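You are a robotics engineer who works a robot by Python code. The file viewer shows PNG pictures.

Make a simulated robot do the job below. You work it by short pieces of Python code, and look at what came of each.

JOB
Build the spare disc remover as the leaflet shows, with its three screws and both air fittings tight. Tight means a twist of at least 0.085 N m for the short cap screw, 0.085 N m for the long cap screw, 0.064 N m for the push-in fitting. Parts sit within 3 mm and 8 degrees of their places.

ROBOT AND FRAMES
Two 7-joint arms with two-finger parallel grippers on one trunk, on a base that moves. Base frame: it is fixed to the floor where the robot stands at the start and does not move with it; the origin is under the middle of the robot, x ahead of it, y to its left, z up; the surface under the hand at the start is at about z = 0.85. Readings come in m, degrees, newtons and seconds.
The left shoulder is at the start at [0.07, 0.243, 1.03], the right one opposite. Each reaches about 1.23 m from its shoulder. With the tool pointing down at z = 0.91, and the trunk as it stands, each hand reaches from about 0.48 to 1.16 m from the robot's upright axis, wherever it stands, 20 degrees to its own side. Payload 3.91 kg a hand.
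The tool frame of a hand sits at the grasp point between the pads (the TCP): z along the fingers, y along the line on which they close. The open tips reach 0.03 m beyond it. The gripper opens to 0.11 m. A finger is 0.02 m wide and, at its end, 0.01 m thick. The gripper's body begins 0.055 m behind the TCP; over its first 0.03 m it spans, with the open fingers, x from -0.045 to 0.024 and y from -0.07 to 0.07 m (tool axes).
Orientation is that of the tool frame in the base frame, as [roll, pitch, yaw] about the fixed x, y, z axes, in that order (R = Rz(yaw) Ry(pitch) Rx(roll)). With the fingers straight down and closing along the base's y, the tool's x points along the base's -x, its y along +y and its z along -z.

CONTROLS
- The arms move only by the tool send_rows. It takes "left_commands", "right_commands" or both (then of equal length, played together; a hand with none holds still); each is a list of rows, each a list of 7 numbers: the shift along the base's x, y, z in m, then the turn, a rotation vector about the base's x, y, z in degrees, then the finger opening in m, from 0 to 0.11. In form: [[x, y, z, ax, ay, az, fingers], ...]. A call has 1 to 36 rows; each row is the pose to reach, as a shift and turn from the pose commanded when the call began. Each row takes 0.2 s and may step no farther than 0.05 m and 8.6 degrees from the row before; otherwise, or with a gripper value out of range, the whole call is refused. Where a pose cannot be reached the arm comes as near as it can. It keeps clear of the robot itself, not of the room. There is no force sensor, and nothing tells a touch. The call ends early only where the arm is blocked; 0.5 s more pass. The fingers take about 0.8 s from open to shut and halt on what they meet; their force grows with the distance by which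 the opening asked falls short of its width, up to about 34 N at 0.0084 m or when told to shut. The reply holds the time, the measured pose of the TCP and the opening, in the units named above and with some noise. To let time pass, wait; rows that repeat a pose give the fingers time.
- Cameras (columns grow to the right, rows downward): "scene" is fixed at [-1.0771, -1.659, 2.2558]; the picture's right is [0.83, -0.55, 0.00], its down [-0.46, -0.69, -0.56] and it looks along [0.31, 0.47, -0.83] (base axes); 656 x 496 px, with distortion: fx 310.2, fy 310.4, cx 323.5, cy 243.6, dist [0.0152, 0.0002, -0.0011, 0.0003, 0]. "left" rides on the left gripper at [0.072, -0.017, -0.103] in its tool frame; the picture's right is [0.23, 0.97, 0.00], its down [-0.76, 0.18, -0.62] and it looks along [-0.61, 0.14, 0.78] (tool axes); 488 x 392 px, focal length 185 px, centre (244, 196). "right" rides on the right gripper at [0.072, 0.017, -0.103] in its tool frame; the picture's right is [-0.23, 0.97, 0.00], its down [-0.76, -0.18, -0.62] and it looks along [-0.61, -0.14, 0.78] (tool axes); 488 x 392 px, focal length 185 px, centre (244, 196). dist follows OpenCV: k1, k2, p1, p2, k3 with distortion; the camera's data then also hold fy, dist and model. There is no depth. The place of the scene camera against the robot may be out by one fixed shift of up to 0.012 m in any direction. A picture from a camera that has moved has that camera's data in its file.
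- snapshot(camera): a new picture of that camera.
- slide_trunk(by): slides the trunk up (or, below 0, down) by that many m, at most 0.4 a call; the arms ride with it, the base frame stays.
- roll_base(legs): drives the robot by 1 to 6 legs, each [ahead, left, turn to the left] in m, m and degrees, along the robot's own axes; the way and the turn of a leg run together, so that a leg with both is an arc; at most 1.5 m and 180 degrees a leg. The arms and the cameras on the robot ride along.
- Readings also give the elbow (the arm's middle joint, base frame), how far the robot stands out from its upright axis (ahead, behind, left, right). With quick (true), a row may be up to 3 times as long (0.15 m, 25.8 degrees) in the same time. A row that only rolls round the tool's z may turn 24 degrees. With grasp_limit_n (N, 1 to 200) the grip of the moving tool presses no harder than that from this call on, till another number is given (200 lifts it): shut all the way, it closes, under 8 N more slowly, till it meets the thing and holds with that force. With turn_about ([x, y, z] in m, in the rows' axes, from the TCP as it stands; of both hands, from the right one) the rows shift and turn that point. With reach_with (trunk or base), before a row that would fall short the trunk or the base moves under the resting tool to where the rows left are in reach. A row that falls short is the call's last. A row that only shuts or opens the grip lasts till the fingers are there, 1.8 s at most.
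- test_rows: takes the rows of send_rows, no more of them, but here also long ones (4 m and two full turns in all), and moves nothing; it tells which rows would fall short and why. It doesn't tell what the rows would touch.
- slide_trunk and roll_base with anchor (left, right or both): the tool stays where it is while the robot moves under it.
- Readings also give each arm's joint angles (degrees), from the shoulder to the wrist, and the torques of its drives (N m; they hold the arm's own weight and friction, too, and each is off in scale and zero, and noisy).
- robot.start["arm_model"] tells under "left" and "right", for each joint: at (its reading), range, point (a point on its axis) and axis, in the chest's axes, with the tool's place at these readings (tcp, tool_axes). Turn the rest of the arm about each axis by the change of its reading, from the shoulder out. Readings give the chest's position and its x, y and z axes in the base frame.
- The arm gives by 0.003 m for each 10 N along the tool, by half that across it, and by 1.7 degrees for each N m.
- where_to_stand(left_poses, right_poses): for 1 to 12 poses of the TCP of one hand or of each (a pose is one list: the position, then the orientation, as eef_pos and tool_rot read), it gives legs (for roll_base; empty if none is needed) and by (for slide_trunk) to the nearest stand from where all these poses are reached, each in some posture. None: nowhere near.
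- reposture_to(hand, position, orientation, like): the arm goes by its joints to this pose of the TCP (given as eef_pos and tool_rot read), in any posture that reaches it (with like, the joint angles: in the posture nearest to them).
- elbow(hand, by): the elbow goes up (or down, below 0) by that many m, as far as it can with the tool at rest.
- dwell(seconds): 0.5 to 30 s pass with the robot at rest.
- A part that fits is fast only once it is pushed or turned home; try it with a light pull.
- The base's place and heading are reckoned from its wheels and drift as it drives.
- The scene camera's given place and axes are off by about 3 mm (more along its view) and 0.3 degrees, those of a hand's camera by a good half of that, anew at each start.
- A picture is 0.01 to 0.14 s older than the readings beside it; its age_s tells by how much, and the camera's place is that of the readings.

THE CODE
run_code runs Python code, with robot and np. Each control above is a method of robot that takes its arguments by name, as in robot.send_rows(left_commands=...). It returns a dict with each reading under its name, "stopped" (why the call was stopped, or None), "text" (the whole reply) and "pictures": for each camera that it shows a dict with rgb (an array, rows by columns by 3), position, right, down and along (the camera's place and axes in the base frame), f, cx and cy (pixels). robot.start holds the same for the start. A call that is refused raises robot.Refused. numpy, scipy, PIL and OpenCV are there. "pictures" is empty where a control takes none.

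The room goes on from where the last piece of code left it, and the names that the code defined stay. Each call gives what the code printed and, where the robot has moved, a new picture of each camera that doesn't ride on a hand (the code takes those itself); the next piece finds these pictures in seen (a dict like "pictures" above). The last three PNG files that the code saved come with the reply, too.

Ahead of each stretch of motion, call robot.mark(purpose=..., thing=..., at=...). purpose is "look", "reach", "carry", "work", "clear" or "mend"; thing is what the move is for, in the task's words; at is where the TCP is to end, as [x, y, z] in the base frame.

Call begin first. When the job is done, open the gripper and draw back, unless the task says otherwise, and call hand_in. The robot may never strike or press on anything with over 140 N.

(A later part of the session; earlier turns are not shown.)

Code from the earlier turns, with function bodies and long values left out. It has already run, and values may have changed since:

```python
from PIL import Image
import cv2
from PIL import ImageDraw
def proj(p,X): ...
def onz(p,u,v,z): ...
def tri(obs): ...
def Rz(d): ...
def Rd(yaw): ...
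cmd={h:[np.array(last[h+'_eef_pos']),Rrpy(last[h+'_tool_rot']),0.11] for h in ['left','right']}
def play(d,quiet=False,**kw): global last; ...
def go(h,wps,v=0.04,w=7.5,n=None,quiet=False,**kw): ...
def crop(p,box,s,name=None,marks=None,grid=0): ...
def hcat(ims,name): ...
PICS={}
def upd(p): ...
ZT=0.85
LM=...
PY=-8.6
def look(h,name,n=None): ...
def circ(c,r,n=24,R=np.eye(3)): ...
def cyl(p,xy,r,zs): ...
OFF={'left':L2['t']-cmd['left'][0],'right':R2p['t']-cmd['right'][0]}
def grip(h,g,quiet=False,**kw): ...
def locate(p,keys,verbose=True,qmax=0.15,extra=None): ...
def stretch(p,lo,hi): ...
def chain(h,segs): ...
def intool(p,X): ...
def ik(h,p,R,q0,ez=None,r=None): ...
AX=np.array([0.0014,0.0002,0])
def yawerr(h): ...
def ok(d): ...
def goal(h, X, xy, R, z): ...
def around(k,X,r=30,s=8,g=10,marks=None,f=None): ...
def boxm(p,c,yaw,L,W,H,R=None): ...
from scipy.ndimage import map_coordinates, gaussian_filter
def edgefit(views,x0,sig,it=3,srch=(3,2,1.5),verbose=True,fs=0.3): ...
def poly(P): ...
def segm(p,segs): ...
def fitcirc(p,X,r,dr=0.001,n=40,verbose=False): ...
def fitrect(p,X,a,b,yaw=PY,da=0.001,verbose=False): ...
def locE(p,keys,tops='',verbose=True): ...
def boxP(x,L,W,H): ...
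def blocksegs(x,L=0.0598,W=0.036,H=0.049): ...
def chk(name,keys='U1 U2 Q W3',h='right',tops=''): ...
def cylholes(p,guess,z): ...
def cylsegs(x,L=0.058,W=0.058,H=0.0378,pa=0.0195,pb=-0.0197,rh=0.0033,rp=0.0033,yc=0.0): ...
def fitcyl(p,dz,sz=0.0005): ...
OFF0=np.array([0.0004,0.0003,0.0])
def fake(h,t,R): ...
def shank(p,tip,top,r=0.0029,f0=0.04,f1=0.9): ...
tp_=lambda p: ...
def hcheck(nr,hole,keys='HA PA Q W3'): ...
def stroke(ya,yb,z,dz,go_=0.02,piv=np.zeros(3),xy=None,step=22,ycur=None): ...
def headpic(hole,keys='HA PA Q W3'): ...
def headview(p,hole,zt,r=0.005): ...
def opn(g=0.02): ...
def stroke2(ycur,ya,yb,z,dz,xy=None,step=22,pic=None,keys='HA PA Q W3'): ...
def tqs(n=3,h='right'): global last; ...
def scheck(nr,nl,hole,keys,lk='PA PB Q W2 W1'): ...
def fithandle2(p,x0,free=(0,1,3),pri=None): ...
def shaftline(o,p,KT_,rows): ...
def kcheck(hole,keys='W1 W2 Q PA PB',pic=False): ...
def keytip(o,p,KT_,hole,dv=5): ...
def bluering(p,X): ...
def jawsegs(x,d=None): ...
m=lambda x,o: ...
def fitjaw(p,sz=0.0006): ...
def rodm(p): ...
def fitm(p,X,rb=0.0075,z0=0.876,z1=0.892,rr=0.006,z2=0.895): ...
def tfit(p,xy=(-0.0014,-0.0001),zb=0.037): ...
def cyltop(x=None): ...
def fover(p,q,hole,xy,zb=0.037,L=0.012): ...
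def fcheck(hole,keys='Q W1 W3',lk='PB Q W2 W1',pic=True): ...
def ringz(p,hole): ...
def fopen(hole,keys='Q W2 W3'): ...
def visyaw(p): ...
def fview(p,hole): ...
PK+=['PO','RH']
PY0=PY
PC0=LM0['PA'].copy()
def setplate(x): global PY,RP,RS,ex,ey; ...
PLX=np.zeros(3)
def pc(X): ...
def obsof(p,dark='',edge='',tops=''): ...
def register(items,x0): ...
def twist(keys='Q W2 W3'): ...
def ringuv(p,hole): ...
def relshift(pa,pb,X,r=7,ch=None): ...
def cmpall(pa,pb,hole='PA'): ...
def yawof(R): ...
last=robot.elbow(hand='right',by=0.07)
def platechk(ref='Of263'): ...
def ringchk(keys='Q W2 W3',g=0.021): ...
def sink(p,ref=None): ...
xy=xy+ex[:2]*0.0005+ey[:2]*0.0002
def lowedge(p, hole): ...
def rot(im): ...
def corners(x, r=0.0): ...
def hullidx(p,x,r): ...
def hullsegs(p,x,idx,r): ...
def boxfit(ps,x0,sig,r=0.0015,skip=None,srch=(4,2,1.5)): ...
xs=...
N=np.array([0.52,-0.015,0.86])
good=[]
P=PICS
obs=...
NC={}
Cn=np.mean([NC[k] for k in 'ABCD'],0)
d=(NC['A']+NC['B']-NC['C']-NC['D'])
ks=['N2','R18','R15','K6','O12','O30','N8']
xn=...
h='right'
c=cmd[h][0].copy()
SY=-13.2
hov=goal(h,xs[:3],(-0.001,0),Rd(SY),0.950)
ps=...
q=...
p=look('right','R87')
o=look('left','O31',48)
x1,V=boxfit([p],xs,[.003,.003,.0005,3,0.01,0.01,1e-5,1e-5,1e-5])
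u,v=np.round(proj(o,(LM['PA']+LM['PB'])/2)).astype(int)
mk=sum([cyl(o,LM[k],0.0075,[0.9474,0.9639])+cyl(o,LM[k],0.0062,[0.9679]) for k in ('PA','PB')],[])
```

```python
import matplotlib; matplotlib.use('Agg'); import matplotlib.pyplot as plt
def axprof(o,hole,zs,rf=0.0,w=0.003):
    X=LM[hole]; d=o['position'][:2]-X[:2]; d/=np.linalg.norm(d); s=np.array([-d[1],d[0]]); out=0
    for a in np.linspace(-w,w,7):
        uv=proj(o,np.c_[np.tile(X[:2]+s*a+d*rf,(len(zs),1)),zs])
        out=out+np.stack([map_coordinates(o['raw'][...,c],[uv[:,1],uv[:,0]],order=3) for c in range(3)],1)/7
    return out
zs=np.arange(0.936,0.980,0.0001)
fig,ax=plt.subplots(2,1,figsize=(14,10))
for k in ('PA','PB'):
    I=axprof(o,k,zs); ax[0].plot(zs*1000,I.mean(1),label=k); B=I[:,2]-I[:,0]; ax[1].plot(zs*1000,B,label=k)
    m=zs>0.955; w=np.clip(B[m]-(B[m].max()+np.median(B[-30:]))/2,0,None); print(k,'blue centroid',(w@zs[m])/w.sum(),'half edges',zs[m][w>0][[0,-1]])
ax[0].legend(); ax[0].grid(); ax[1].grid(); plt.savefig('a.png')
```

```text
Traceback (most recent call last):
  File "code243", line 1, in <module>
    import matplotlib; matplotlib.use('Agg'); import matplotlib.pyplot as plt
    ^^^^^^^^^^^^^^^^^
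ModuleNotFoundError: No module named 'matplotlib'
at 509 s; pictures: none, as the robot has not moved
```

```python
def axprof(o,hole,zs,rf=0.0,w=0.003):
    X=LM[hole]; d=o['position'][:2]-X[:2]; d/=np.linalg.norm(d); s=np.array([-d[1],d[0]]); out=0
    for a in np.linspace(-w,w,7):
        uv=proj(o,np.c_[np.tile(X[:2]+s*a+d*rf,(len(zs),1)),zs])
        out=out+np.stack([map_coordinates(o['raw'][...,c],[uv[:,1],uv[:,0]],order=3) for c in range(3)],1)/7
    return out
def plot(x,ys,name=None,W=1400,H=450,step=2):
    im=Image.new('RGB',(W,H),'white'); d=ImageDraw.Draw(im); lo,hi=np.min(ys),np.max(ys)
    fx=lambda v:(v-x[0])/(x[-1]-x[0])*(W-1)
    for g in np.arange(np.ceil(x[0]/step)*step,x[-1],step): d.line([(fx(g),0),(fx(g),H)],fill=(220,220,220)); d.text((fx(g)+2,2),'%g'%g,fill='black')
    for yv,cname in zip(ys,['red','blue','green','orange','black']): d.line(list(zip(fx(x),H-10-(yv-lo)/(hi-lo)*(H-30))),fill=cname,width=2)
    if name: im.save(name)
    return im
zs=np.arange(0.936,0.980,0.0001); G=[];Bq=[]
for k in ('PA','PB'):
    I=axprof(o,k,zs); G.append(I.mean(1)); B=I[:,2]-I[:,0]; Bq.append(B)
    m=zs>0.955; w=np.clip(B[m]-(B[m].max()+np.median(B[-30:]))/2,0,None); print(k,'blue centroid',(w@zs[m])/w.sum(),'half edges',zs[m][w>0][[0,-1]])
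plot(zs*1000,G,'a.png'); plot(zs*1000,Bq,'b.png')
```

```text
PA blue centroid 0.9672123692281045 half edges [0.9633 0.9709]
PB blue centroid 0.9667993497610358 half edges [0.9632 0.9703]
at 509 s; pictures: a.png, b.png
```

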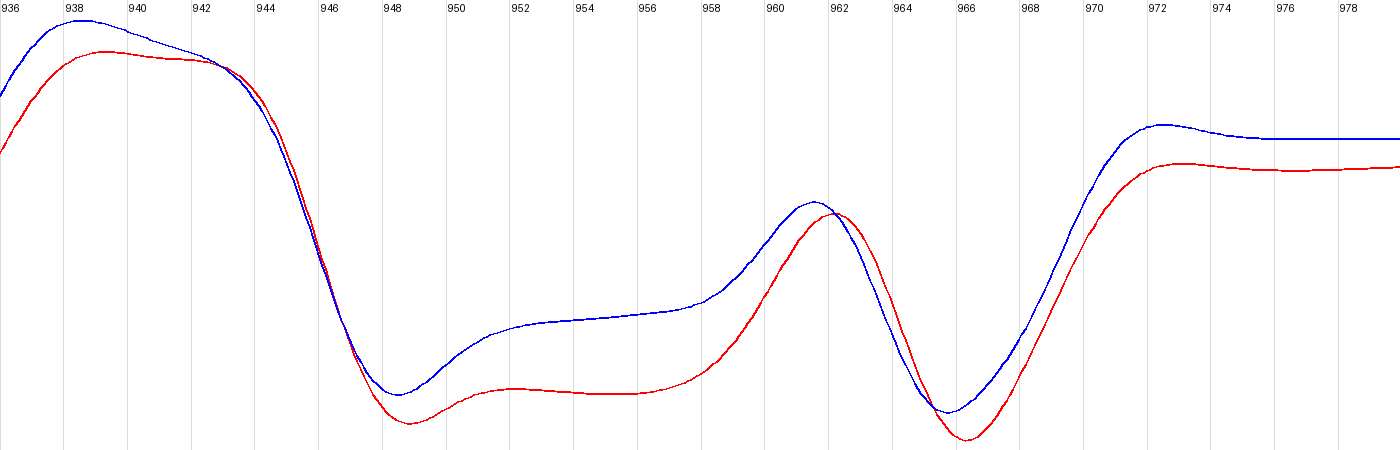

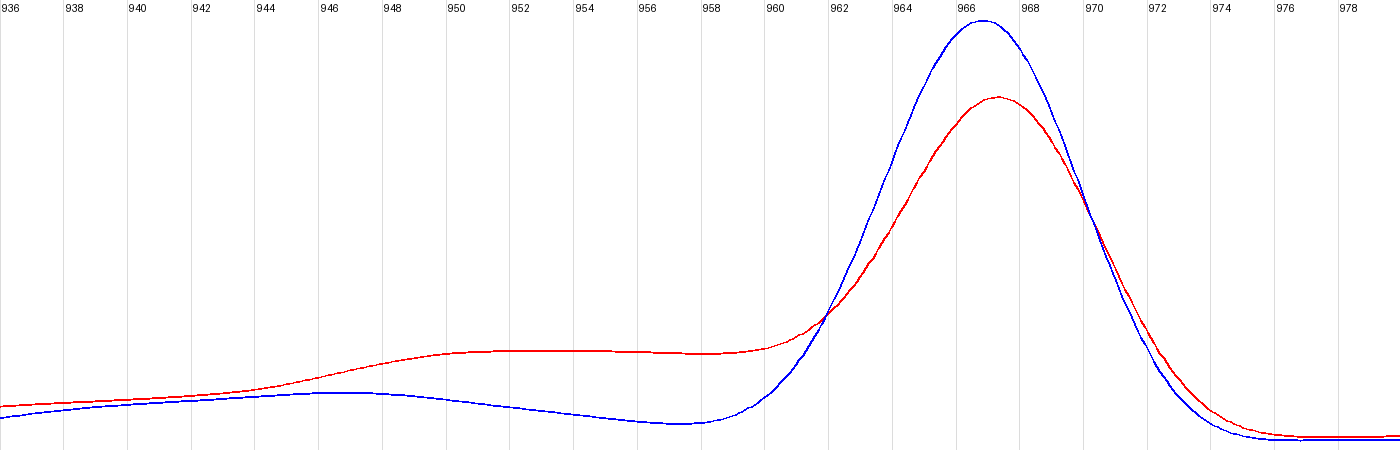

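```python
print(PLX,PK)
def fromp(x,y,z=0.0):  # plate coords (mm) -> base
    Y=Rz(PY0)[:2,:2]@np.array([x,y])/1000; X=PC0[:2]+Rz(PLX[2])[:2,:2]@(Y-PC0[:2])+PLX[:2]/1000; return np.r_[X,z/1000]
print(pc(fromp(731,1.2,947.4)))
def edgez(o,xp,yps,z0=947.4):
    out=[]; zz=np.arange(-5,5.01,0.1)
    for yp in yps:
        I=0
        for dy in (-2,-1,0,1,2):
            uv=proj(o,np.array([fromp(xp,yp+dy,z0+z) for z in zz])); I=I+map_coordinates(o['raw'].mean(2),[uv[:,1],uv[:,0]],order=3)
        g=np.gradient(I); w=np.clip(g-0.6*g.max(),0,None); out.append(round((w@zz)/w.sum(),2))
    return out
yps=list(range(-42,9,5)); print(yps); print(edgez(o,702,yps))
sv=PLX.copy(); import copy
for k,pre in [('Rg237',1),('Rg239',1),('Rg241',1),('Rg243',0),('Rg257',0),('R84',0)]:
    setplate([0,0,0] if pre else sv); q=PICS[k]; q['d']=np.zeros(6); upd(q); locE(q,'Q W2 W3',verbose=False); print(k,round(yawof(q['R'])),q['op'],np.round(q['d'],2),round(lowedge(q,'PA'),2),np.round(ringz(q,'PA'),4))
setplate(sv); print(PLX,PY)
```

```text
[-2.68416342 -2.64053575 -0.43914391] ['H1', 'H2', 'H3', 'H4', 'H5', 'S1', 'S2', 'Q', 'W1', 'W2', 'W3', 'T1', 'T2', 'T3', 'T5', 'U1', 'U2', 'HA', 'HB', 'PA', 'PB', 'PO', 'RH']
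[731.    1.2 947.4]
[-42, -37, -32, -27, -22, -17, -12, -7, -2, 3, 8]
[np.float64(-0.13), np.float64(0.04), np.float64(-0.09), np.float64(-0.39), np.float64(-0.5), np.float64(-0.8), np.float64(0.02), np.float64(-0.18), np.float64(-0.14), np.float64(0.07), np.float64(-0.14)]
Rg237 -60 0.0233 [-0.58  1.    0.42  0.    0.04  0.07] 1.25 [9.684e-01 8.000e-04]
Rg239 -62 0.0236 [-0.01  1.01 -0.04  0.01  0.03  0.11] 1.6 [9.685e-01 8.000e-04]
Rg241 -62 0.0232 [0.16 0.9  0.07 0.01 0.02 0.06] 0.9 [9.674e-01 4.000e-04]
Rg243 -62 0.0244 [-0.34  0.93 -0.17  0.01  0.05  0.21] 0.2 [9.662e-01 4.000e-04]
Rg257 -62 0.0214 [-0.6   0.94 -0.08  0.01  0.04  0.06] 0.65 [0.9672 0.    ]
R84 -62 0.0214 [-0.6   0.94 -0.08  0.01  0.04  0.06] 0.65 [0.9672 0.    ]
[-2.68416342 -2.64053575 -0.43914391] -9.03914390979025
at 509 s; pictures: none, as the robot has not moved
```

```python
ks=['Rg237','Rg239','Rg241','Rg243','Rg257','R84']
for k in ['Rg%d'%i for i in range(237,258) if 'Rg%d'%i in PICS]: q=PICS[k]; print(k,round(yawof(q['R'])),q['op'],np.round(q['t']*1000,1))
hcat([crop(PICS[k],(228,135,268,212),9) for k in ks[:5]],'a.png')
```

```text
Rg237 -60 0.0233 [ 721.8 -105.1  987.4]
Rg238 -62 0.0134 [ 722.3 -107.1  985.3]
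Rg239 -62 0.0236 [ 722.7 -108.3  986. ]
Rg240 -62 0.0136 [ 722.1 -107.   984.5]
Rg241 -62 0.0232 [ 723.5 -107.6  985.1]
Rg242 -61 0.0134 [ 720.1 -109.6  986.6]
Rg243 -62 0.0244 [ 721.7 -107.9  984.5]
Rg245 -62 0.0134 [ 719.5 -110.   985.1]
Rg246 -70 0.0134 [ 719.9 -109.9  985.3]
Rg247 -83 0.0134 [ 720.  -110.1  985.7]
Rg248 -98 0.0134 [ 720.3 -110.6  984.6]
Rg249 -98 0.0132 [ 720.1 -110.5  985.6]
Rg250 -98 0.0213 [ 718.5 -110.3  985.5]
Rg251 -190 0.0213 [ 720.4 -111.1  986.1]
Rg252 -214 0.0136 [ 720.  -111.5  985.4]
Rg253 -238 0.0136 [ 720.7 -112.   986.1]
Rg254 -262 0.0136 [ 720.2 -112.2  985.6]
Rg255 74 0.0136 [ 719.6 -113.2  986.2]
Rg256 -62 0.0136 [ 719.2 -109.3  987. ]
Rg257 -62 0.0214 [ 718.5 -110.6  986.4]
at 509 s; pictures: a.png
```

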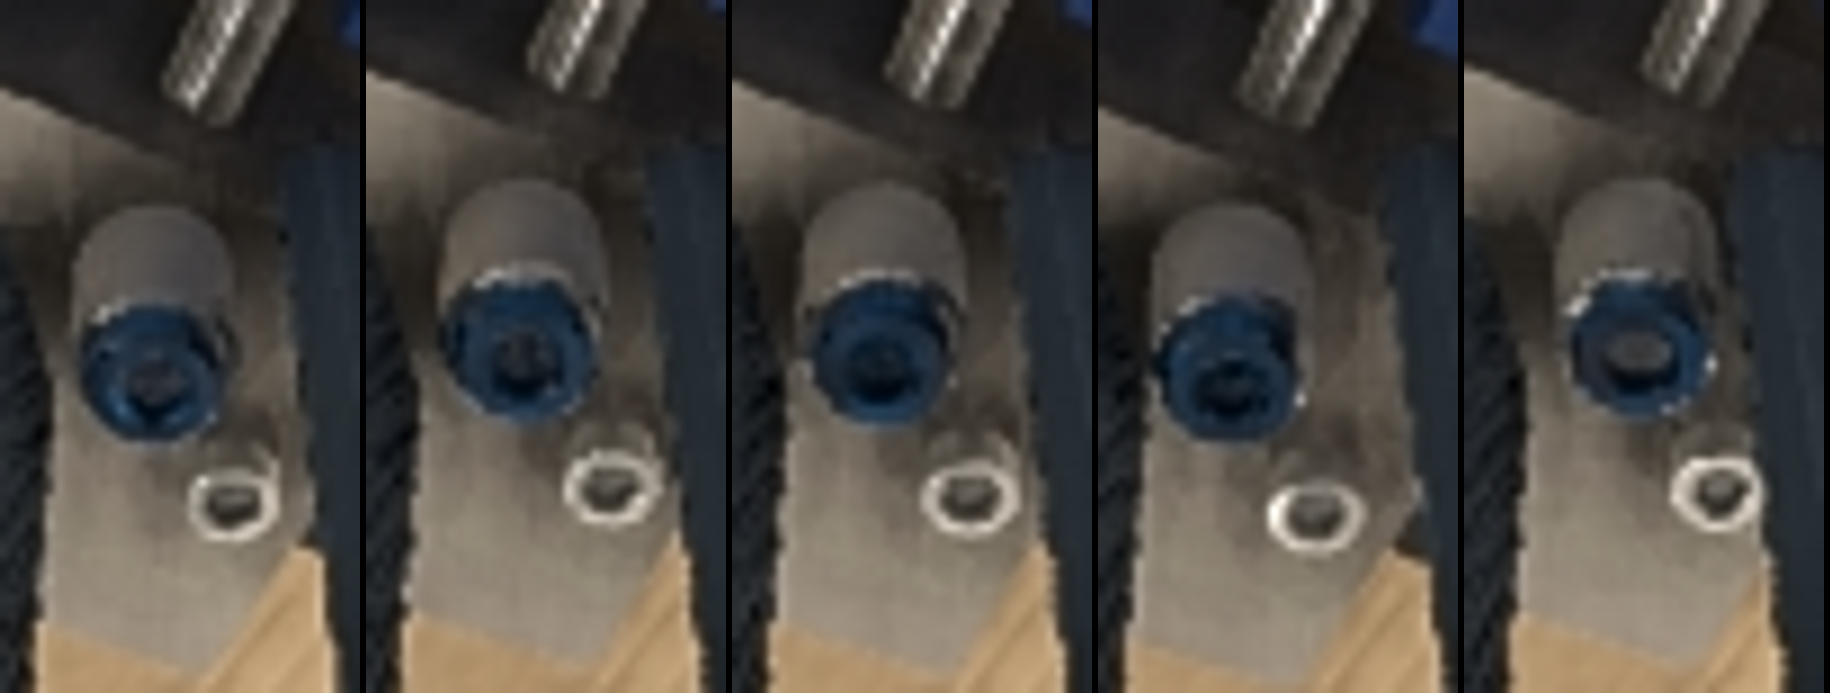

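```python
def cen(ch,uv,r):
    c=np.array(uv,float)
    for i in range(5):
        A,B=np.meshgrid(np.arange(-r-2,r+2.01,0.1),np.arange(-r-2,r+2.01,0.1)); I=cv2.remap(ch,(c[0]+A).astype(np.float32),(c[1]+B).astype(np.float32),cv2.INTER_CUBIC)
        d=np.hypot(A,B); bg=np.median(I[(d>r)&(d<r+1.5)]); pk=np.percentile(I[d<r],85); m=((I>(bg+pk)/2)&(d<r+0.5)).astype(np.uint8)
        n,l,st,_=cv2.connectedComponentsWithStats(m); m=(l==1+st[1:,4].argmax()).astype(np.uint8)
        hull=cv2.convexHull(cv2.findNonZero(m)); M=np.zeros_like(m); cv2.fillConvexPoly(M,hull,1)
        c=c+[A[M>0].mean(),B[M>0].mean()]
    lo=c[1]+np.mean([B[:,j][M[:,j]>0].max() for j in range(M.shape[1]//2-20,M.shape[1]//2+21)])
    return c,lo
sv=PLX.copy()
for k,pre,deg in [('Rf235',1,290),('Rg237',1,290),('Rg238',1,580),('Rg239',1,580),('Rg240',1,870),('Rg241',1,870),('Rg242',0,1160),('Rg243',0,1160),('Rg245',0,1160),('Rg256',0,1430),('Rg257',0,1430)]:
    setplate([0,0,0] if pre else sv); q=PICS[k]; f=q['flt']
    Hh=np.r_[LM['HB'][:2],0.9534]; cH,_=cen(f.mean(2).astype(np.float32),proj(q,Hh),6); dH=Hh-onz(q,*cH,0.9534)
    X=np.r_[LM['PA'][:2],0.967]; cR,lo=cen((f[...,2]-f[...,0]).astype(np.float32),proj(q,X),9)
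    q2=dict(q); q2['position']=q['position']+dH; kk=(proj(q2,X)-proj(q2,X-[0,0,.001]))[1]
    m=proj(q2,circ(np.r_[X[:2],0.9679],0.0062))
    print(k,deg,q['op'],'head off',np.round(dH[:2]*1000,1),'centroid z %.2f'%((cR[1]-proj(q2,X)[1])/kk),'low edge z %.2f'%((lo-m[:,1].max())/kk),'du %.2f'%(cR[0]-proj(q2,X)[0]))
setplate(sv)
```

```text
Rf235 290 0.0136 head off [2.6 7.9] centroid z -9.17 low edge z -8.79 du 8.28
Rg237 290 0.0233 head off [0.6 0.5] centroid z 0.68 low edge z 1.16 du -0.18
Rg238 580 0.0134 head off [3.5 6.9] centroid z -8.59 low edge z -8.76 du 6.12
Rg239 580 0.0236 head off [0.8 0.7] centroid z 0.43 low edge z 1.25 du 0.18
Rg240 870 0.0136 head off [3.8 7.6] centroid z -10.46 low edge z -11.02 du 6.57
Rg241 870 0.0232 head off [0.3 0.7] centroid z -0.98 low edge z 0.07 du 0.14
Rg242 1160 0.0134 head off [3.1 6.8] centroid z -8.83 low edge z -7.34 du 7.71
Rg243 1160 0.0244 head off [0.5 1. ] centroid z -2.45 low edge z -1.76 du 0.51
Rg245 1160 0.0134 head off [3.1 6.7] centroid z -9.68 low edge z -9.41 du 5.47
Rg256 1430 0.0136 head off [2.9 7.1] centroid z -9.72 low edge z -8.51 du 6.51
Rg257 1430 0.0214 head off [0.5 1.3] centroid z -1.72 low edge z -1.02 du 0.76
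at 509 s; pictures: none, as the robot has not moved
```

```python
h='right'; c=cmd[h][0].copy()
xyA=LM['PA'][:2]-[0.0003,0.0003]; hov=np.r_[xyA,1.006]
ps=chain(h,[([(c+[0,0.002,0.025],Rd(SY),0.034),([0.43,-0.465,1.015],Rd(5),0.03),([0.55,-0.36,1.035],Rd(70),0.026),([0.67,-0.25,1.035],Rd(150),0.026),([0.712,-0.14,1.025],Rd(215),0.026),(hov+[0,-0.002,0.008],Rd(228),0.026),(hov,Rd(228),0.026)],dict(v=0.035,w=15))])
print(len(ps)); ok({h:ps})
robot.mark(purpose='mend',thing='first push-in fitting',at=[float(xyA[0]),float(xyA[1]),0.987])
try: play({h:ps})
except robot.Refused as e: print(e); raise
print(last['right_elbow'])
p=look('right','Rg%d'%len(PICS)); locE(p,'Q W1 W3'); print('axis',pc(p['t']+p['R']@-AX),pc(LM['PA']))
o=look('left','O32',48); o['d']=PICS['O31']['d'].copy(); upd(o); locate(o,'Q W2 W1'.split(),qmax=0.3)
def heights(o):
    G=[];Bq=[];out=[]
    for k in ('PA','PB'):
        I=axprof(o,k,zs); g=I.mean(1); B=I[:,2]-I[:,0]; G.append(g); Bq.append(B)
        m=zs>0.955; w=np.clip(B[m]-(B[m].max()+np.median(B[-30:]))/2,0,None)
        a=(zs>0.959)&(zs<0.9645); b=(zs>0.963)&(zs<0.969); dg=np.gradient(g); e=(zs>0.942)&(zs<0.949)
        out.append([(w@zs[m])/w.sum(),zs[a][g[a].argmax()],zs[b][g[b].argmin()],zs[e][dg[e].argmin()]])
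    out=np.array(out)*1000; print('blue, white, dark, foot: PA',np.round(out[0],2),'PB',np.round(out[1],2),'diff',np.round(out[0]-out[1],2)); return G,Bq
heights(PICS['O31']); heights(o)
Image.fromarray(p['rgb']).resize((976,784),Image.BICUBIC).save('b.png')
u,v=np.round(proj(o,(LM['PA']+LM['PB'])/2)).astype(int); crop(stretch(o,20,220),(u-25,v-14,u+25,v+25),19,'a.png')
```

```text
20
row 4 steps farther than a row can; nothing moved
Traceback (most recent call last):
  File "code248", line 6, in <module>
    try: play({h:ps})
         ~~~~^^^^^^^^
  File "code4", line 47, in play
    r=robot.send_rows(**a,**kw); last=r
Refused: row 4 steps farther than a row can; nothing moved
at 509 s; pictures: scene
```

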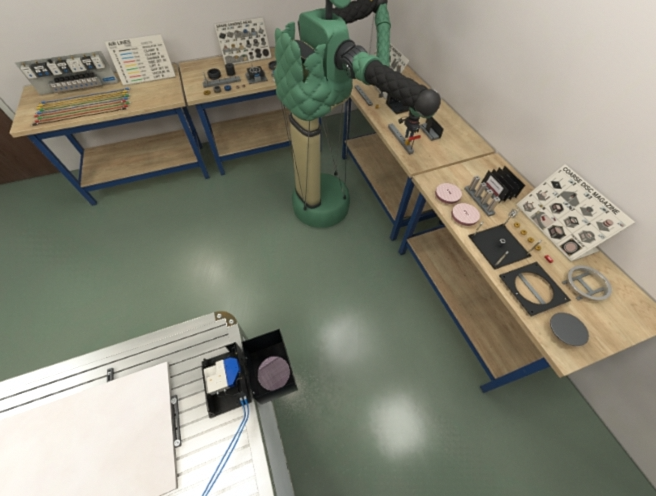

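```python
ps=chain(h,[([(c+[0,0.002,0.025],Rd(SY),0.034),([0.43,-0.465,1.015],Rd(15),0.03),([0.55,-0.36,1.035],Rd(85),0.026),([0.67,-0.25,1.035],Rd(160),0.026),([0.712,-0.14,1.025],Rd(215),0.026),(hov+[0,-0.002,0.008],Rd(228),0.026),(hov,Rd(228),0.026)],dict(v=0.035,w=8.4))])
print(len(ps)); ok({h:ps})
robot.mark(purpose='mend',thing='first push-in fitting',at=[float(xyA[0]),float(xyA[1]),0.987])
play({h:ps})
print(last['right_elbow'])
p=look('right','Rg%d'%len(PICS)); locE(p,'Q W1 W3'); print('axis',pc(p['t']+p['R']@-AX),pc(LM['PA']))
o=look('left','O32',48); o['d']=PICS['O31']['d'].copy(); upd(o); locate(o,'Q W2 W1'.split(),qmax=0.3)
def heights(o):
    G=[];Bq=[];out=[]
    for k in ('PA','PB'):
        I=axprof(o,k,zs); g=I.mean(1); B=I[:,2]-I[:,0]; G.append(g); Bq.append(B)
        m=zs>0.955; w=np.clip(B[m]-(B[m].max()+np.median(B[-30:]))/2,0,None)
        a=(zs>0.959)&(zs<0.9645); b=(zs>0.963)&(zs<0.969); dg=np.gradient(g); e=(zs>0.942)&(zs<0.949)
        out.append([(w@zs[m])/w.sum(),zs[a][g[a].argmax()],zs[b][g[b].argmin()],zs[e][dg[e].argmin()]])
    out=np.array(out)*1000; print('blue, white, dark, foot: PA',np.round(out[0],2),'PB',np.round(out[1],2),'diff',np.round(out[0]-out[1],2)); return G,Bq
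heights(PICS['O31']); heights(o)
Image.fromarray(p['rgb']).resize((976,784),Image.BICUBIC).save('b.png')
u,v=np.round(proj(o,(LM['PA']+LM['PB'])/2)).astype(int); crop(stretch(o,20,220),(u-25,v-14,u+25,v+25),19,'a.png')
```

```text
31
right pos [ 0.7216 -0.1099  1.0064] err mm [1.6 1.2 0.4] rot err [-0.   0.4  0.2] open 0.0268 q [60.1, 37.5, -72.8, 106.8, 66.8, -94.8, -163.4] t 516.0
[0.4661, -0.5443, 1.1764]
Rg285 d [-1.52 -0.01  1.59  0.    0.04  0.12] t [ 720.6 -109.5 1007.3] {'Q': 0.5, 'W1': 0.29, 'W3': 0.19}
axis [ 730.2    1.4 1007.3] [731.    1.2 947.4]
O32 d [-2.11 -0.81 -0.71 -0.03  0.09 -0.03] t [ 527.9 -126.  1019.8] {'Q': 0.2, 'W2': 0.19, 'W1': 0.09}
blue, white, dark, foot: PA [967.21 962.2  966.3  946.  ] PB [966.8 961.6 965.8 945.9] diff [0.41 0.6  0.5  0.1 ]
blue, white, dark, foot: PA [966.11 961.7  966.3  946.1 ] PB [966.5 961.8 966.6 945.7] diff [-0.4 -0.1 -0.3  0.4]
at 516 s; pictures: scene, b.png, a.png
```

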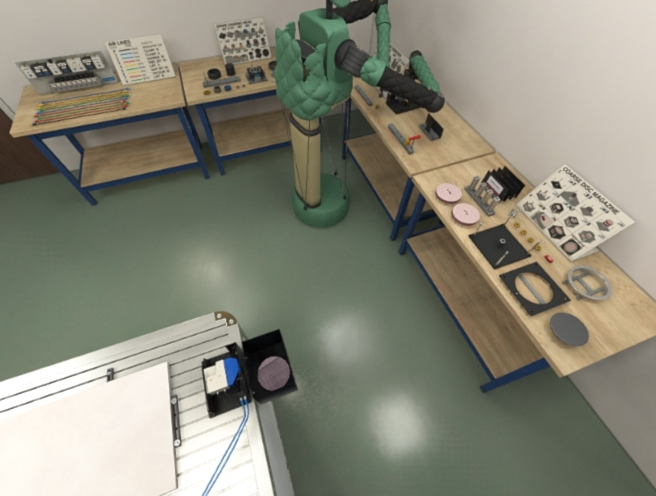

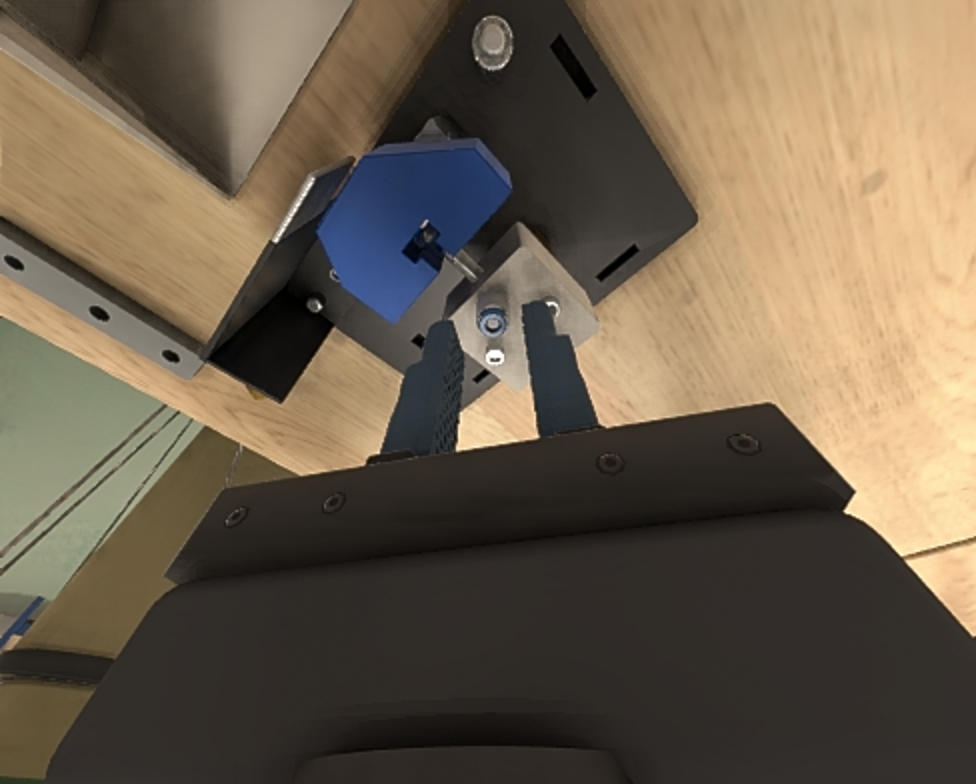

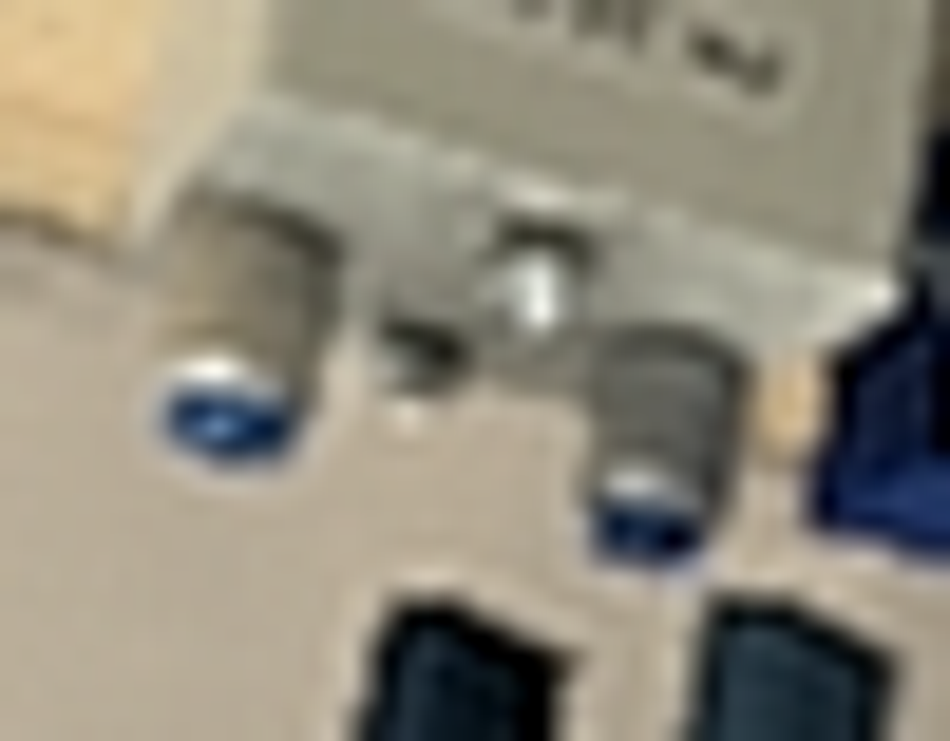

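```python
last=robot.elbow(hand='right',by=0.08); print(last['right_elbow'])
p1=np.r_[xyA+[0.0004,0],0.9868]
go('right',[(p1,Rd(228),0.023)],v=0.008,quiet=True); grip('right',0.0); print(last['right_joint torques'])
pa=look('right','Rg%d'%len(PICS)); locE(pa,'W1 W3'); print('axis',pc(pa['t']+pa['R']@-AX))
ys=[218,204]+list(np.linspace(188,-40,14))+[-53,-62]
play({'right':[(p1+[0,0,-0.0002*(228-v)/290],Rd(v),0.0) for v in ys]}); y=-62
print(last['right_elbow'],last['right_joint torques'],yawerr('right'))
opn(0.022); print(last['right_joint torques'],yawerr('right'))
p=look('right','Rg%d'%len(PICS)); locE(p,'Q W2 W3'); print('lowedge',lowedge(p,'PA'),ringz(p,'PA')); pA2=p
platechk()
hcat([crop(q_,(228,135,268,212),9) for q_ in (PICS['Rg243'],PICS['R84'],p)],'a.png')
```

```text
[0.4906, -0.5537, 1.2485]
right pos [ 0.7208 -0.1108  0.9874] err mm [0.4 0.3 0.6] rot err [-0.1  0.1 -0. ] open 0.0135 q [70.0, 38.9, -87.4, 106.2, 71.7, -84.9, -160.2] t 519.3
[45.32, 2.14, 15.59, 7.85, 0.84, 0.27, 0.35]
Rg287 d [-0.43  1.53  0.79  0.02  0.   -0.03] t [ 720.5 -109.7  988.4] {'W1': 0.09, 'W3': 0.05}
axis [730.2   1.2 988.4]
right pos [ 0.7196 -0.1103  0.9875] err mm [-0.8  0.8  0.9] rot err [ 0.3  0.1 -0.1] open 0.0135 q [47.3, 33.1, -57.7, 106.1, 57.2, -103.0, 120.9] t 523.3
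[0.4304, -0.5102, 1.089] [41.65, 7.61, 12.87, 9.34, 0.27, -0.21, 0.31] -0.09999977153679214
[42.34, 5.79, 12.79, 10.35, 0.43, 0.19, 0.46] -0.30017415215328935
Rg288 d [-0.48  0.86  0.5   0.01  0.06  0.26] t [ 719.1 -109.6  987.4] {'Q': 0.11, 'W2': 0.19, 'W3': 0.1}
lowedge 0.8999999999999861 (np.float64(0.9675097400723144), np.float64(0.00012163758734606164))
  left px shift plate [[-0.21, -0.11], [-0.27, -0.13], [-0.16, -0.09]] bench ref [-1.32 -0.64]
at 524 s; pictures: scene, a.png
```

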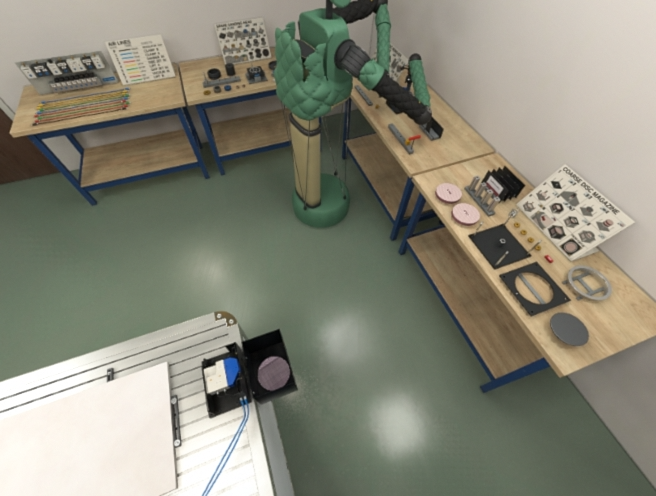

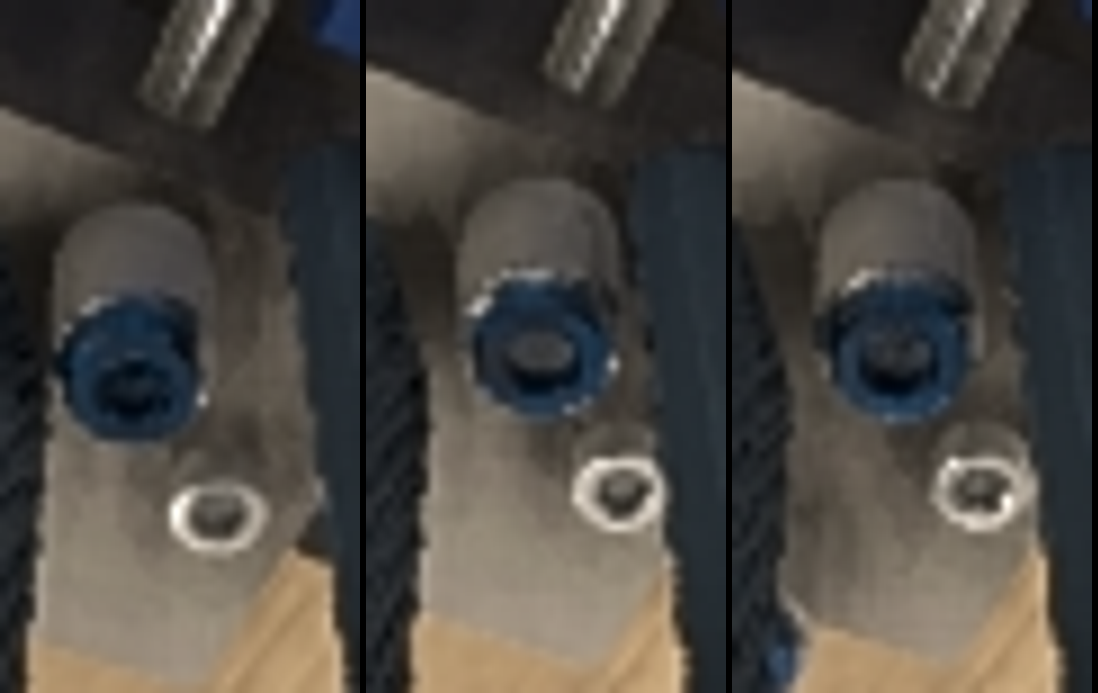

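```python
h='right'; c,Rc,g=cmd[h]; pB=np.r_[xy,0.9868]; print(xy)
up=c+[0,0,0.019]
r1=chain(h,[([(up,Rd(-45),0.025),(np.r_[xy,up[2]],Rd(-10),0.025),(pB,Rd(15),0.023)],dict(v=0.012,w=8.4))])
r2=[(pB,Rd(v),0.022) for v in np.linspace(15,190,9)[1:]]
robot.mark(purpose='work',thing='second push-in fitting',at=[float(v) for v in pB])
play({h:r1}); p=look('right','Rg%d'%len(PICS)); locE(p,'Q W2'); print('axis',pc(p['t']+p['R']@-AX),last['right_elbow'])
hcat([fview(p,'PB'),Image.fromarray(p['rgb']).resize((976,784),Image.BICUBIC)],'a.png')
```

```text
[ 0.71500758 -0.14970324]
right pos [ 0.7137 -0.1494  0.9876] err mm [-1.3  0.3  0.8] rot err [0.3 0.2 0.2] open 0.0237 q [54.4, 40.4, -67.6, 107.9, 63.8, -95.3, 45.7] t 526.8
Rg290 d [-1.53  0.04  1.55  0.01  0.04  0.08] t [ 712.4 -150.3  988. ] {'Q': 0.16, 'W2': 0.15}
axis [730.7 -38.7 988. ] [0.4281, -0.5633, 1.1517]
at 527 s; pictures: scene, a.png
```

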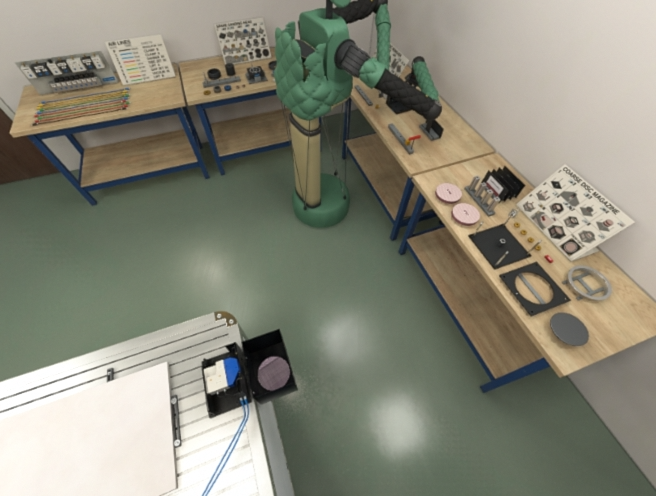

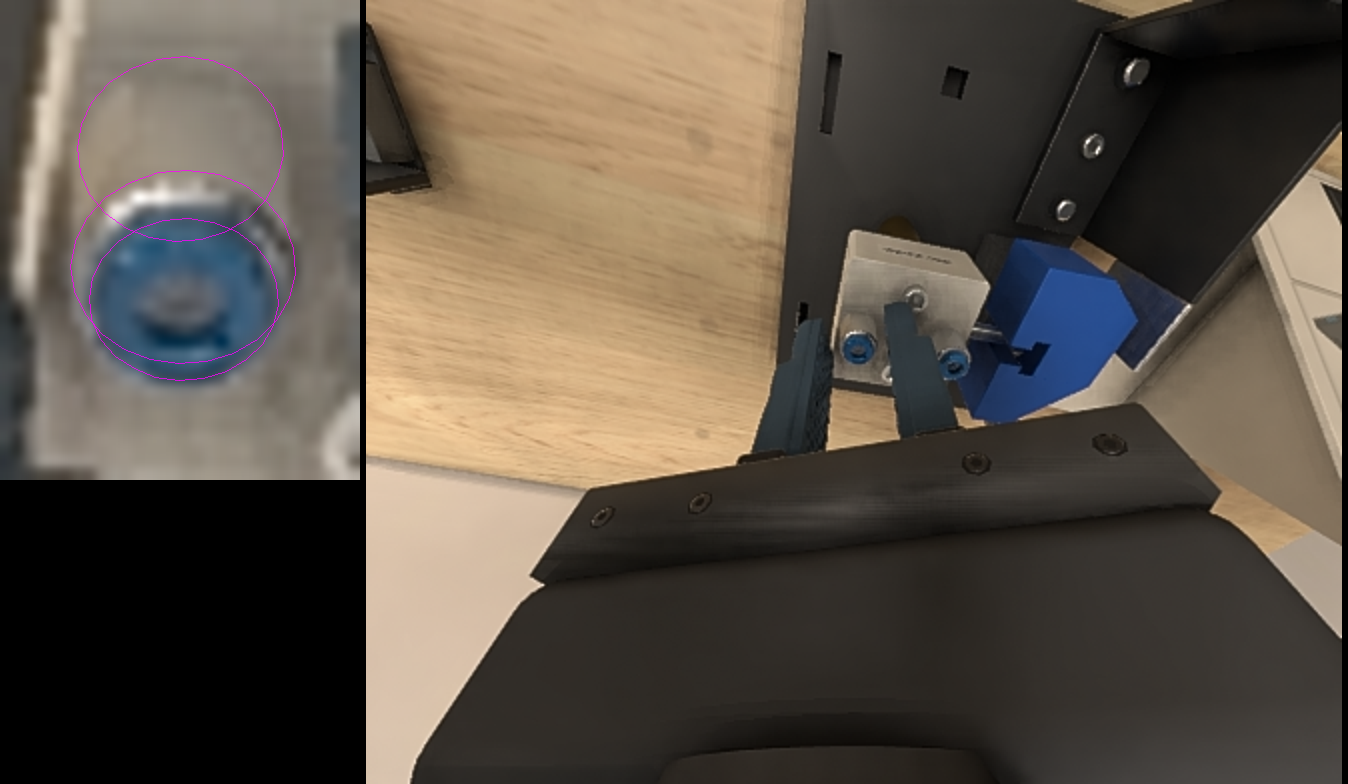

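```python
pB0=p
play({h:[(pB,Rd(v),0.022) for v in np.linspace(15,215,10)[1:]]+[(pB,Rd(215),0.0)]},quiet=True); print(last['right_elbow'],last['right_opening'])
play({h:[(pB,Rd(v),0.0) for v in [205,191]+list(np.linspace(175,37,10))+[24,15]]}); print(last['right_elbow'],last['right_joint torques'],yawerr(h))
opn(0.023); print(last['right_joint torques'],yawerr(h))
p=look('right','Rg%d'%len(PICS)); locE(p,'Q W2'); sink(p,pB0); platechk()
hcat([crop(q_,(228,135,312,200),11) for q_ in (pB0,p)],'a.png')
```

```text
[0.469, -0.5811, 1.2545] 0.0137
right pos [ 0.7134 -0.1487  0.9864] err mm [-1.6  1.  -0.4] rot err [ 0.1 -0.2  0.1] open 0.0137 q [54.6, 40.4, -67.8, 108.1, 63.6, -95.5, 46.1] t 532.7
[0.4315, -0.5675, 1.1507] [41.15, 8.38, 13.45, 9.3, 0.93, 0.24, 0.5] 0.09999989846083812
[41.93, 8.44, 13.78, 8.14, 0.49, -0.03, 0.49] 0.10017440600133902
Rg291 d [-0.6   0.41  1.62  0.02  0.03  0.06] t [ 712.6 -150.4  987.6] {'Q': 0.14, 'W2': 0.14}
   fitting px (array([0.15, 0.07]), np.float64(0.12)) first fitting px (array([-0.14, -0.04]), np.float64(0.23)) sunk mm -0.16
  left px shift plate [[-0.24, -0.12], [-0.42, -0.16], [-0.25, 0.0]] bench ref [-1.16 -0.7 ]
at 533 s; pictures: scene, a.png
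```

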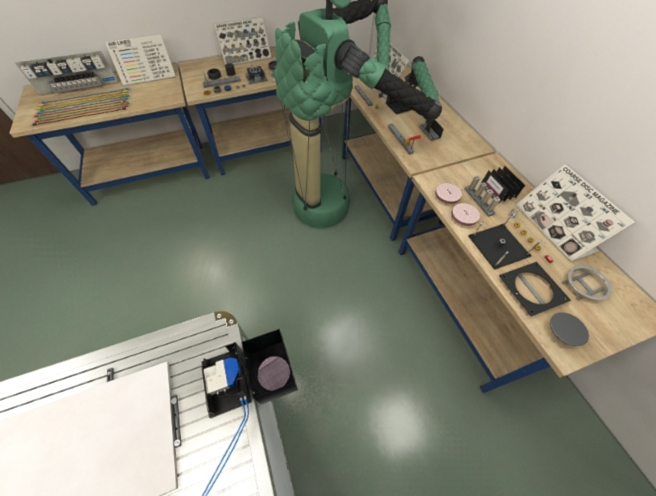

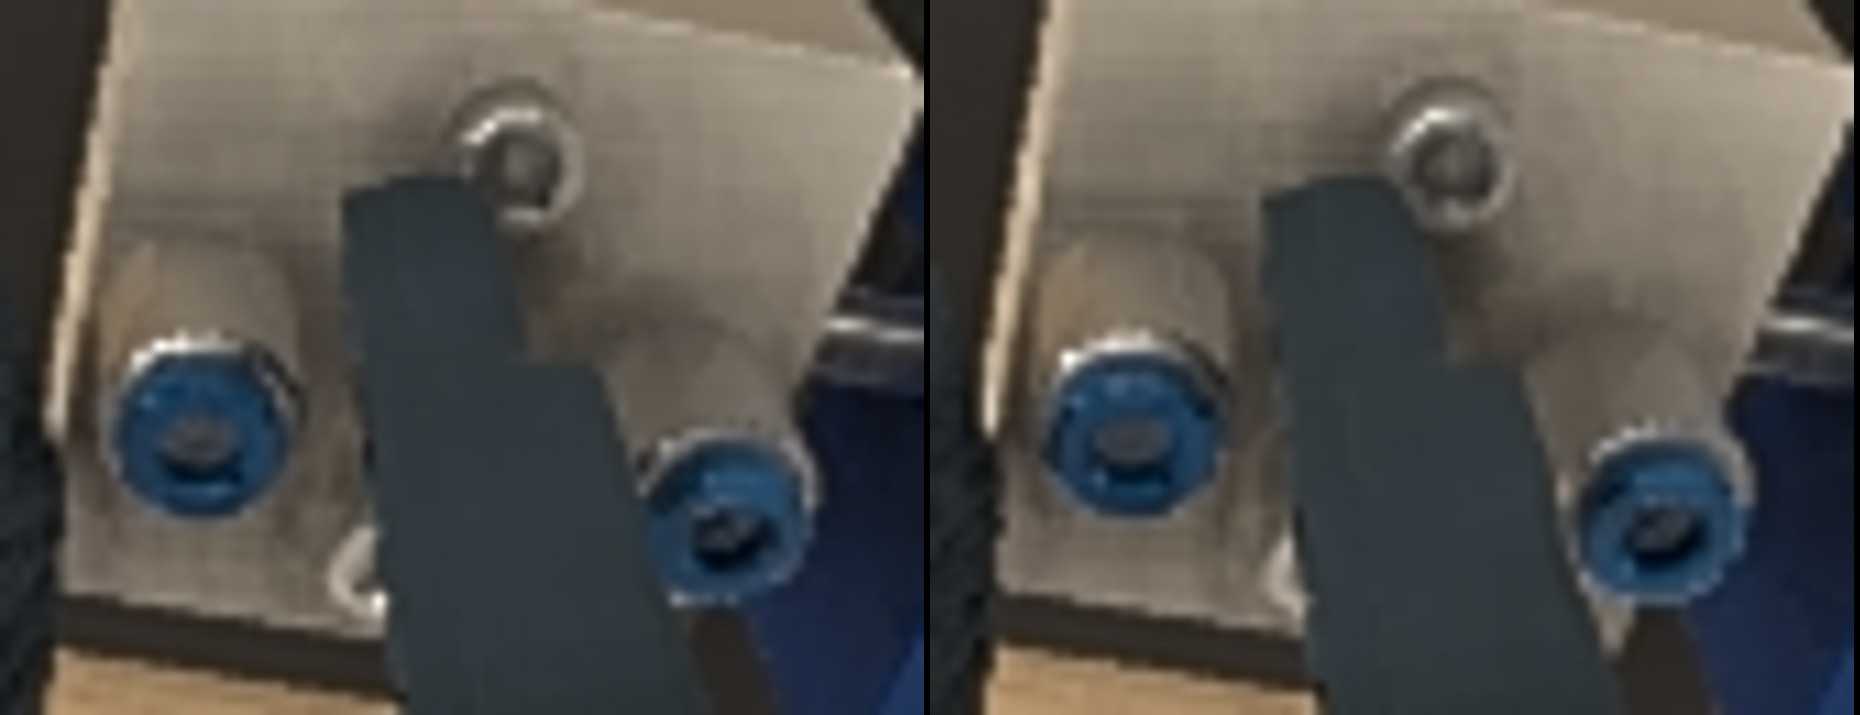

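```python
h='right'; c=cmd[h][0].copy(); OFF['right']=np.array([-0.0008,0.0012,0])
hov=goal(h,xs[:3],(-0.001,0),Rd(SY),0.948)
ps=chain(h,[([(c+[0,0,0.028],Rd(15),0.025),([0.695,-0.20,1.03],Rd(12),0.03),([0.64,-0.28,1.035],Rd(6),0.034),([0.53,-0.385,1.03],Rd(-4),0.034),([hov[0]+0.03,hov[1]+0.025,0.99],Rd(-12),0.034),(hov+[0,0,0.014],Rd(SY),0.034),(hov,Rd(SY),0.034)],dict(v=0.035,w=8))])
ok({h:ps})
robot.mark(purpose='reach',thing='orange sensor',at=[float(xs[0]),float(xs[1]),0.929])
play({h:ps}); print(last['right_elbow'])
p=look('right','R88'); o=look('left','O33',48); o['d']=PICS['O31']['d'].copy(); upd(o); locate(o,'Q W2 W1'.split(),qmax=0.3); heights(PICS['O31']); heights(o)
x1,V=boxfit([p],xs,[.003,.003,.0005,3,0.01,0.01,1e-5,1e-5,1e-5]); print(np.round(x1,4),np.round(intool(p,x1[:3])*1000,1),yawof(p['R']))
hcat([Image.fromarray(p['rgb']).resize((976,784),Image.BICUBIC),around('R88',x1[:3],r=35,s=10,g=0,marks=segm(p,V[0][1](x1)))],'a.png')
# refit the sensor's size with the new views
xs2,V=boxfit([PICS[k] for k in ['R47','R69','R81','R82','R85','R87','R88']],xs,[.003,.003,.003,3,0.01,0.01,.004,.004,.004]); print(np.round(xs2,4))
```

```text
right pos [ 0.3838 -0.5047  0.9473] err mm [ 0.5 -0.7 -0.7] rot err [ 0.   0.1 -0. ] open 0.0337 q [29.0, 96.1, -69.4, 134.7, 62.7, -58.4, 60.9] t 537.0
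[0.0694, -0.7832, 1.4226]
O33 d [-2.05 -0.68 -0.32 -0.03  0.05 -0.02] t [ 528.4 -126.2 1019.8] {'Q': 0.19, 'W2': 0.15, 'W1': 0.05}
blue, white, dark, foot: PA [967.21 962.2  966.3  946.  ] PB [966.8 961.6 965.8 945.9] diff [0.41 0.6  0.5  0.1 ]
blue, white, dark, foot: PA [967.21 962.1  966.2  945.9 ] PB [966.78 961.7  965.9  945.9 ] diff [0.44 0.4  0.3  0.  ]
edgefit n [73] med res 0.09
[ 3.83400e-01 -5.03900e-01  9.11000e-01 -1.36723e+01  7.90000e-03
  3.30000e-03  2.54000e-02  2.13000e-02  3.34000e-02] [ 0.   1.2 36.5] -13.195755276769447
edgefit n [108, 66, 86, 98, 78, 71, 74] med res 0.37
[ 3.83400e-01 -5.03100e-01  9.11100e-01 -1.31425e+01  1.03000e-02
  5.00000e-03  2.54000e-02  2.14000e-02  3.33000e-02]
at 537 s; pictures: scene, a.png
```

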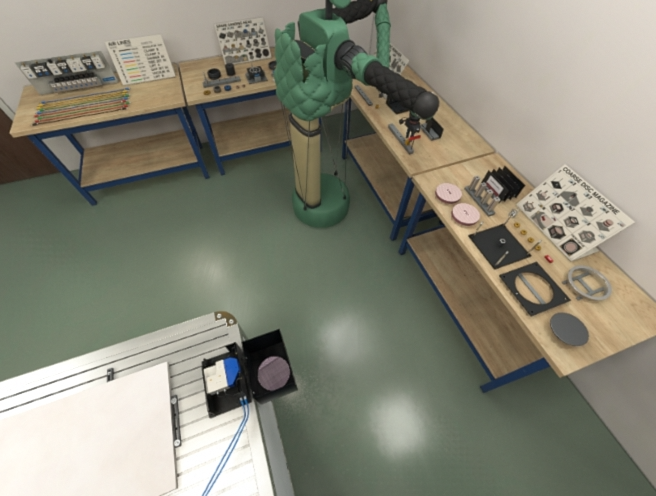

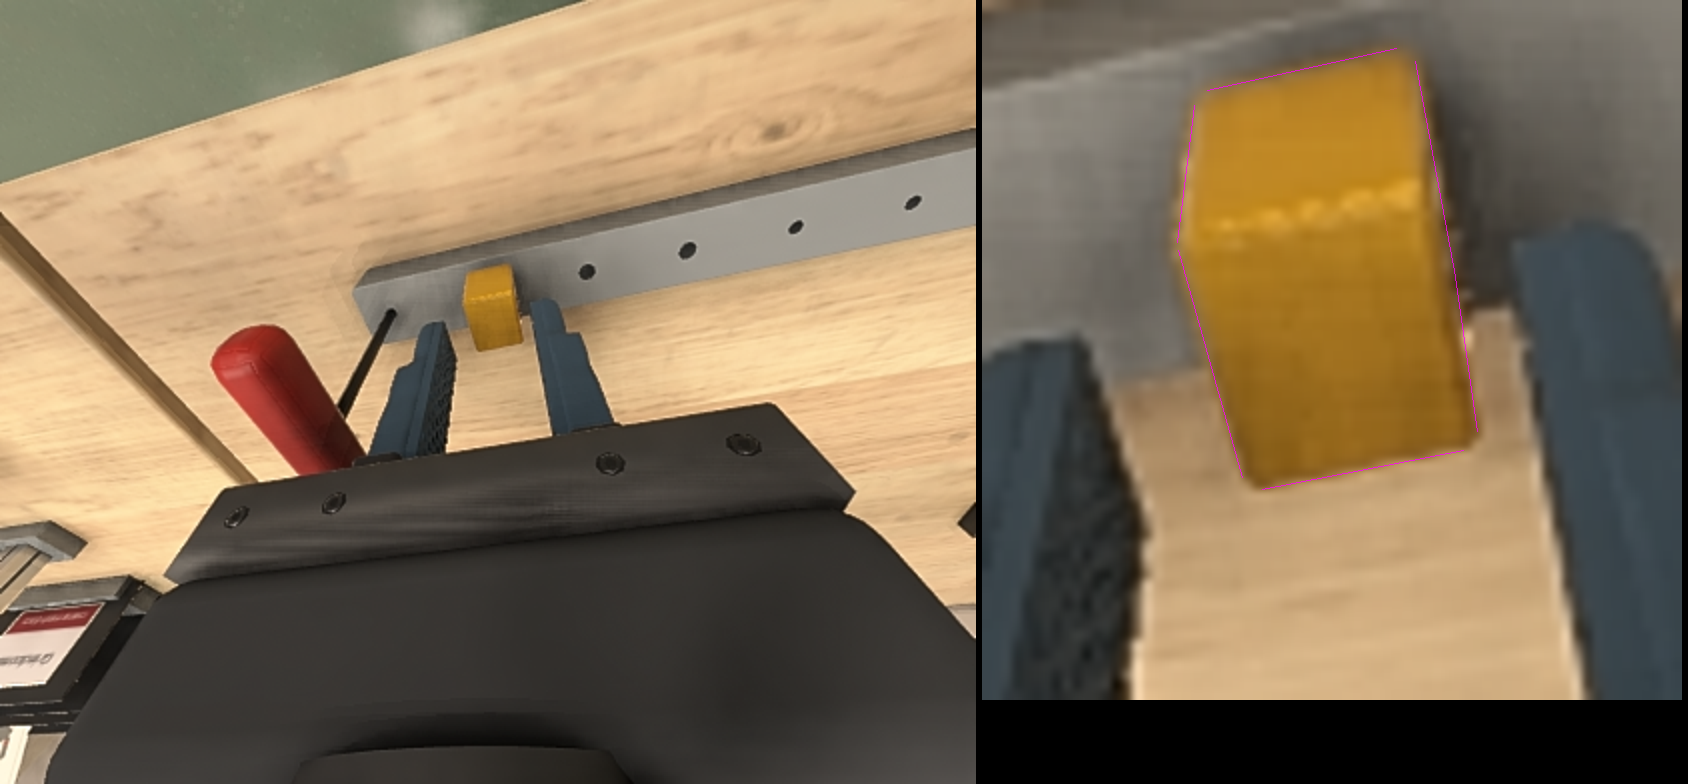

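```python
d=p['R']@np.array([0.0008,0.0011,0]); c=cmd[h][0]+d; c[2]=0.9295
go(h,[(c+[0,0,0.008],Rd(-13.4),0.032),(c,Rd(-13.4),0.030)],v=0.008)
grip(h,0.0)
p=look('right','R89')
x2,V=boxfit([p],xs2,[.003,.003,.0005,3,0.01,0.01,1e-5,1e-5,1e-5],skip=lambda p,e: e[0]<4 and e[1]<4 and abs(e[0]-e[1])!=3 and {e[0],e[1]}!={0,3}); print(np.round(x2,4),np.round(intool(p,x2[:3])*1000,1),yawof(p['R']))
Hs=np.array([fitcirc(p,np.r_[LM[k][:2],0.876],r_,0.0003)[0] for k,r_ in (('F2',.0038),('F1',.0038),('LS2',.0027))]); print(np.round(intool(p,Hs)*1000,1))
hcat([Image.fromarray(p['rgb']).resize((976,784),Image.BICUBIC),around('R89',x2[:3],r=35,s=10,g=0,marks=segm(p,V[0][1](x2)))],'a.png')
```

```text
right pos [ 0.3831 -0.5028  0.9305] err mm [ 0.3 -0.1  1. ] rot err [0.  0.2 0.2] open 0.0308 q [28.1, 94.7, -70.1, 133.6, 61.0, -57.7, 61.5] t 538.2
right pos [ 0.381  -0.5031  0.93  ] err mm [-1.8 -0.4  0.5] rot err [-0.1 -0.1  0.2] open 0.0207 q [28.0, 94.9, -70.2, 133.9, 60.4, -57.6, 62.0] t 538.8
edgefit n [52] med res 0.30
[ 3.8290e-01 -5.0430e-01  9.1090e-01 -1.8643e+01  1.0300e-02  5.1000e-03
  2.5400e-02  2.1400e-02  3.3300e-02] [-1.7 -0.9 18.9] -13.167632956182487
[[ -2.8  45.7  53.7]
 [ -3.1  91.7  53.6]
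 [ -3.5 137.7  53.6]]
at 539 s; pictures: scene, a.png
```

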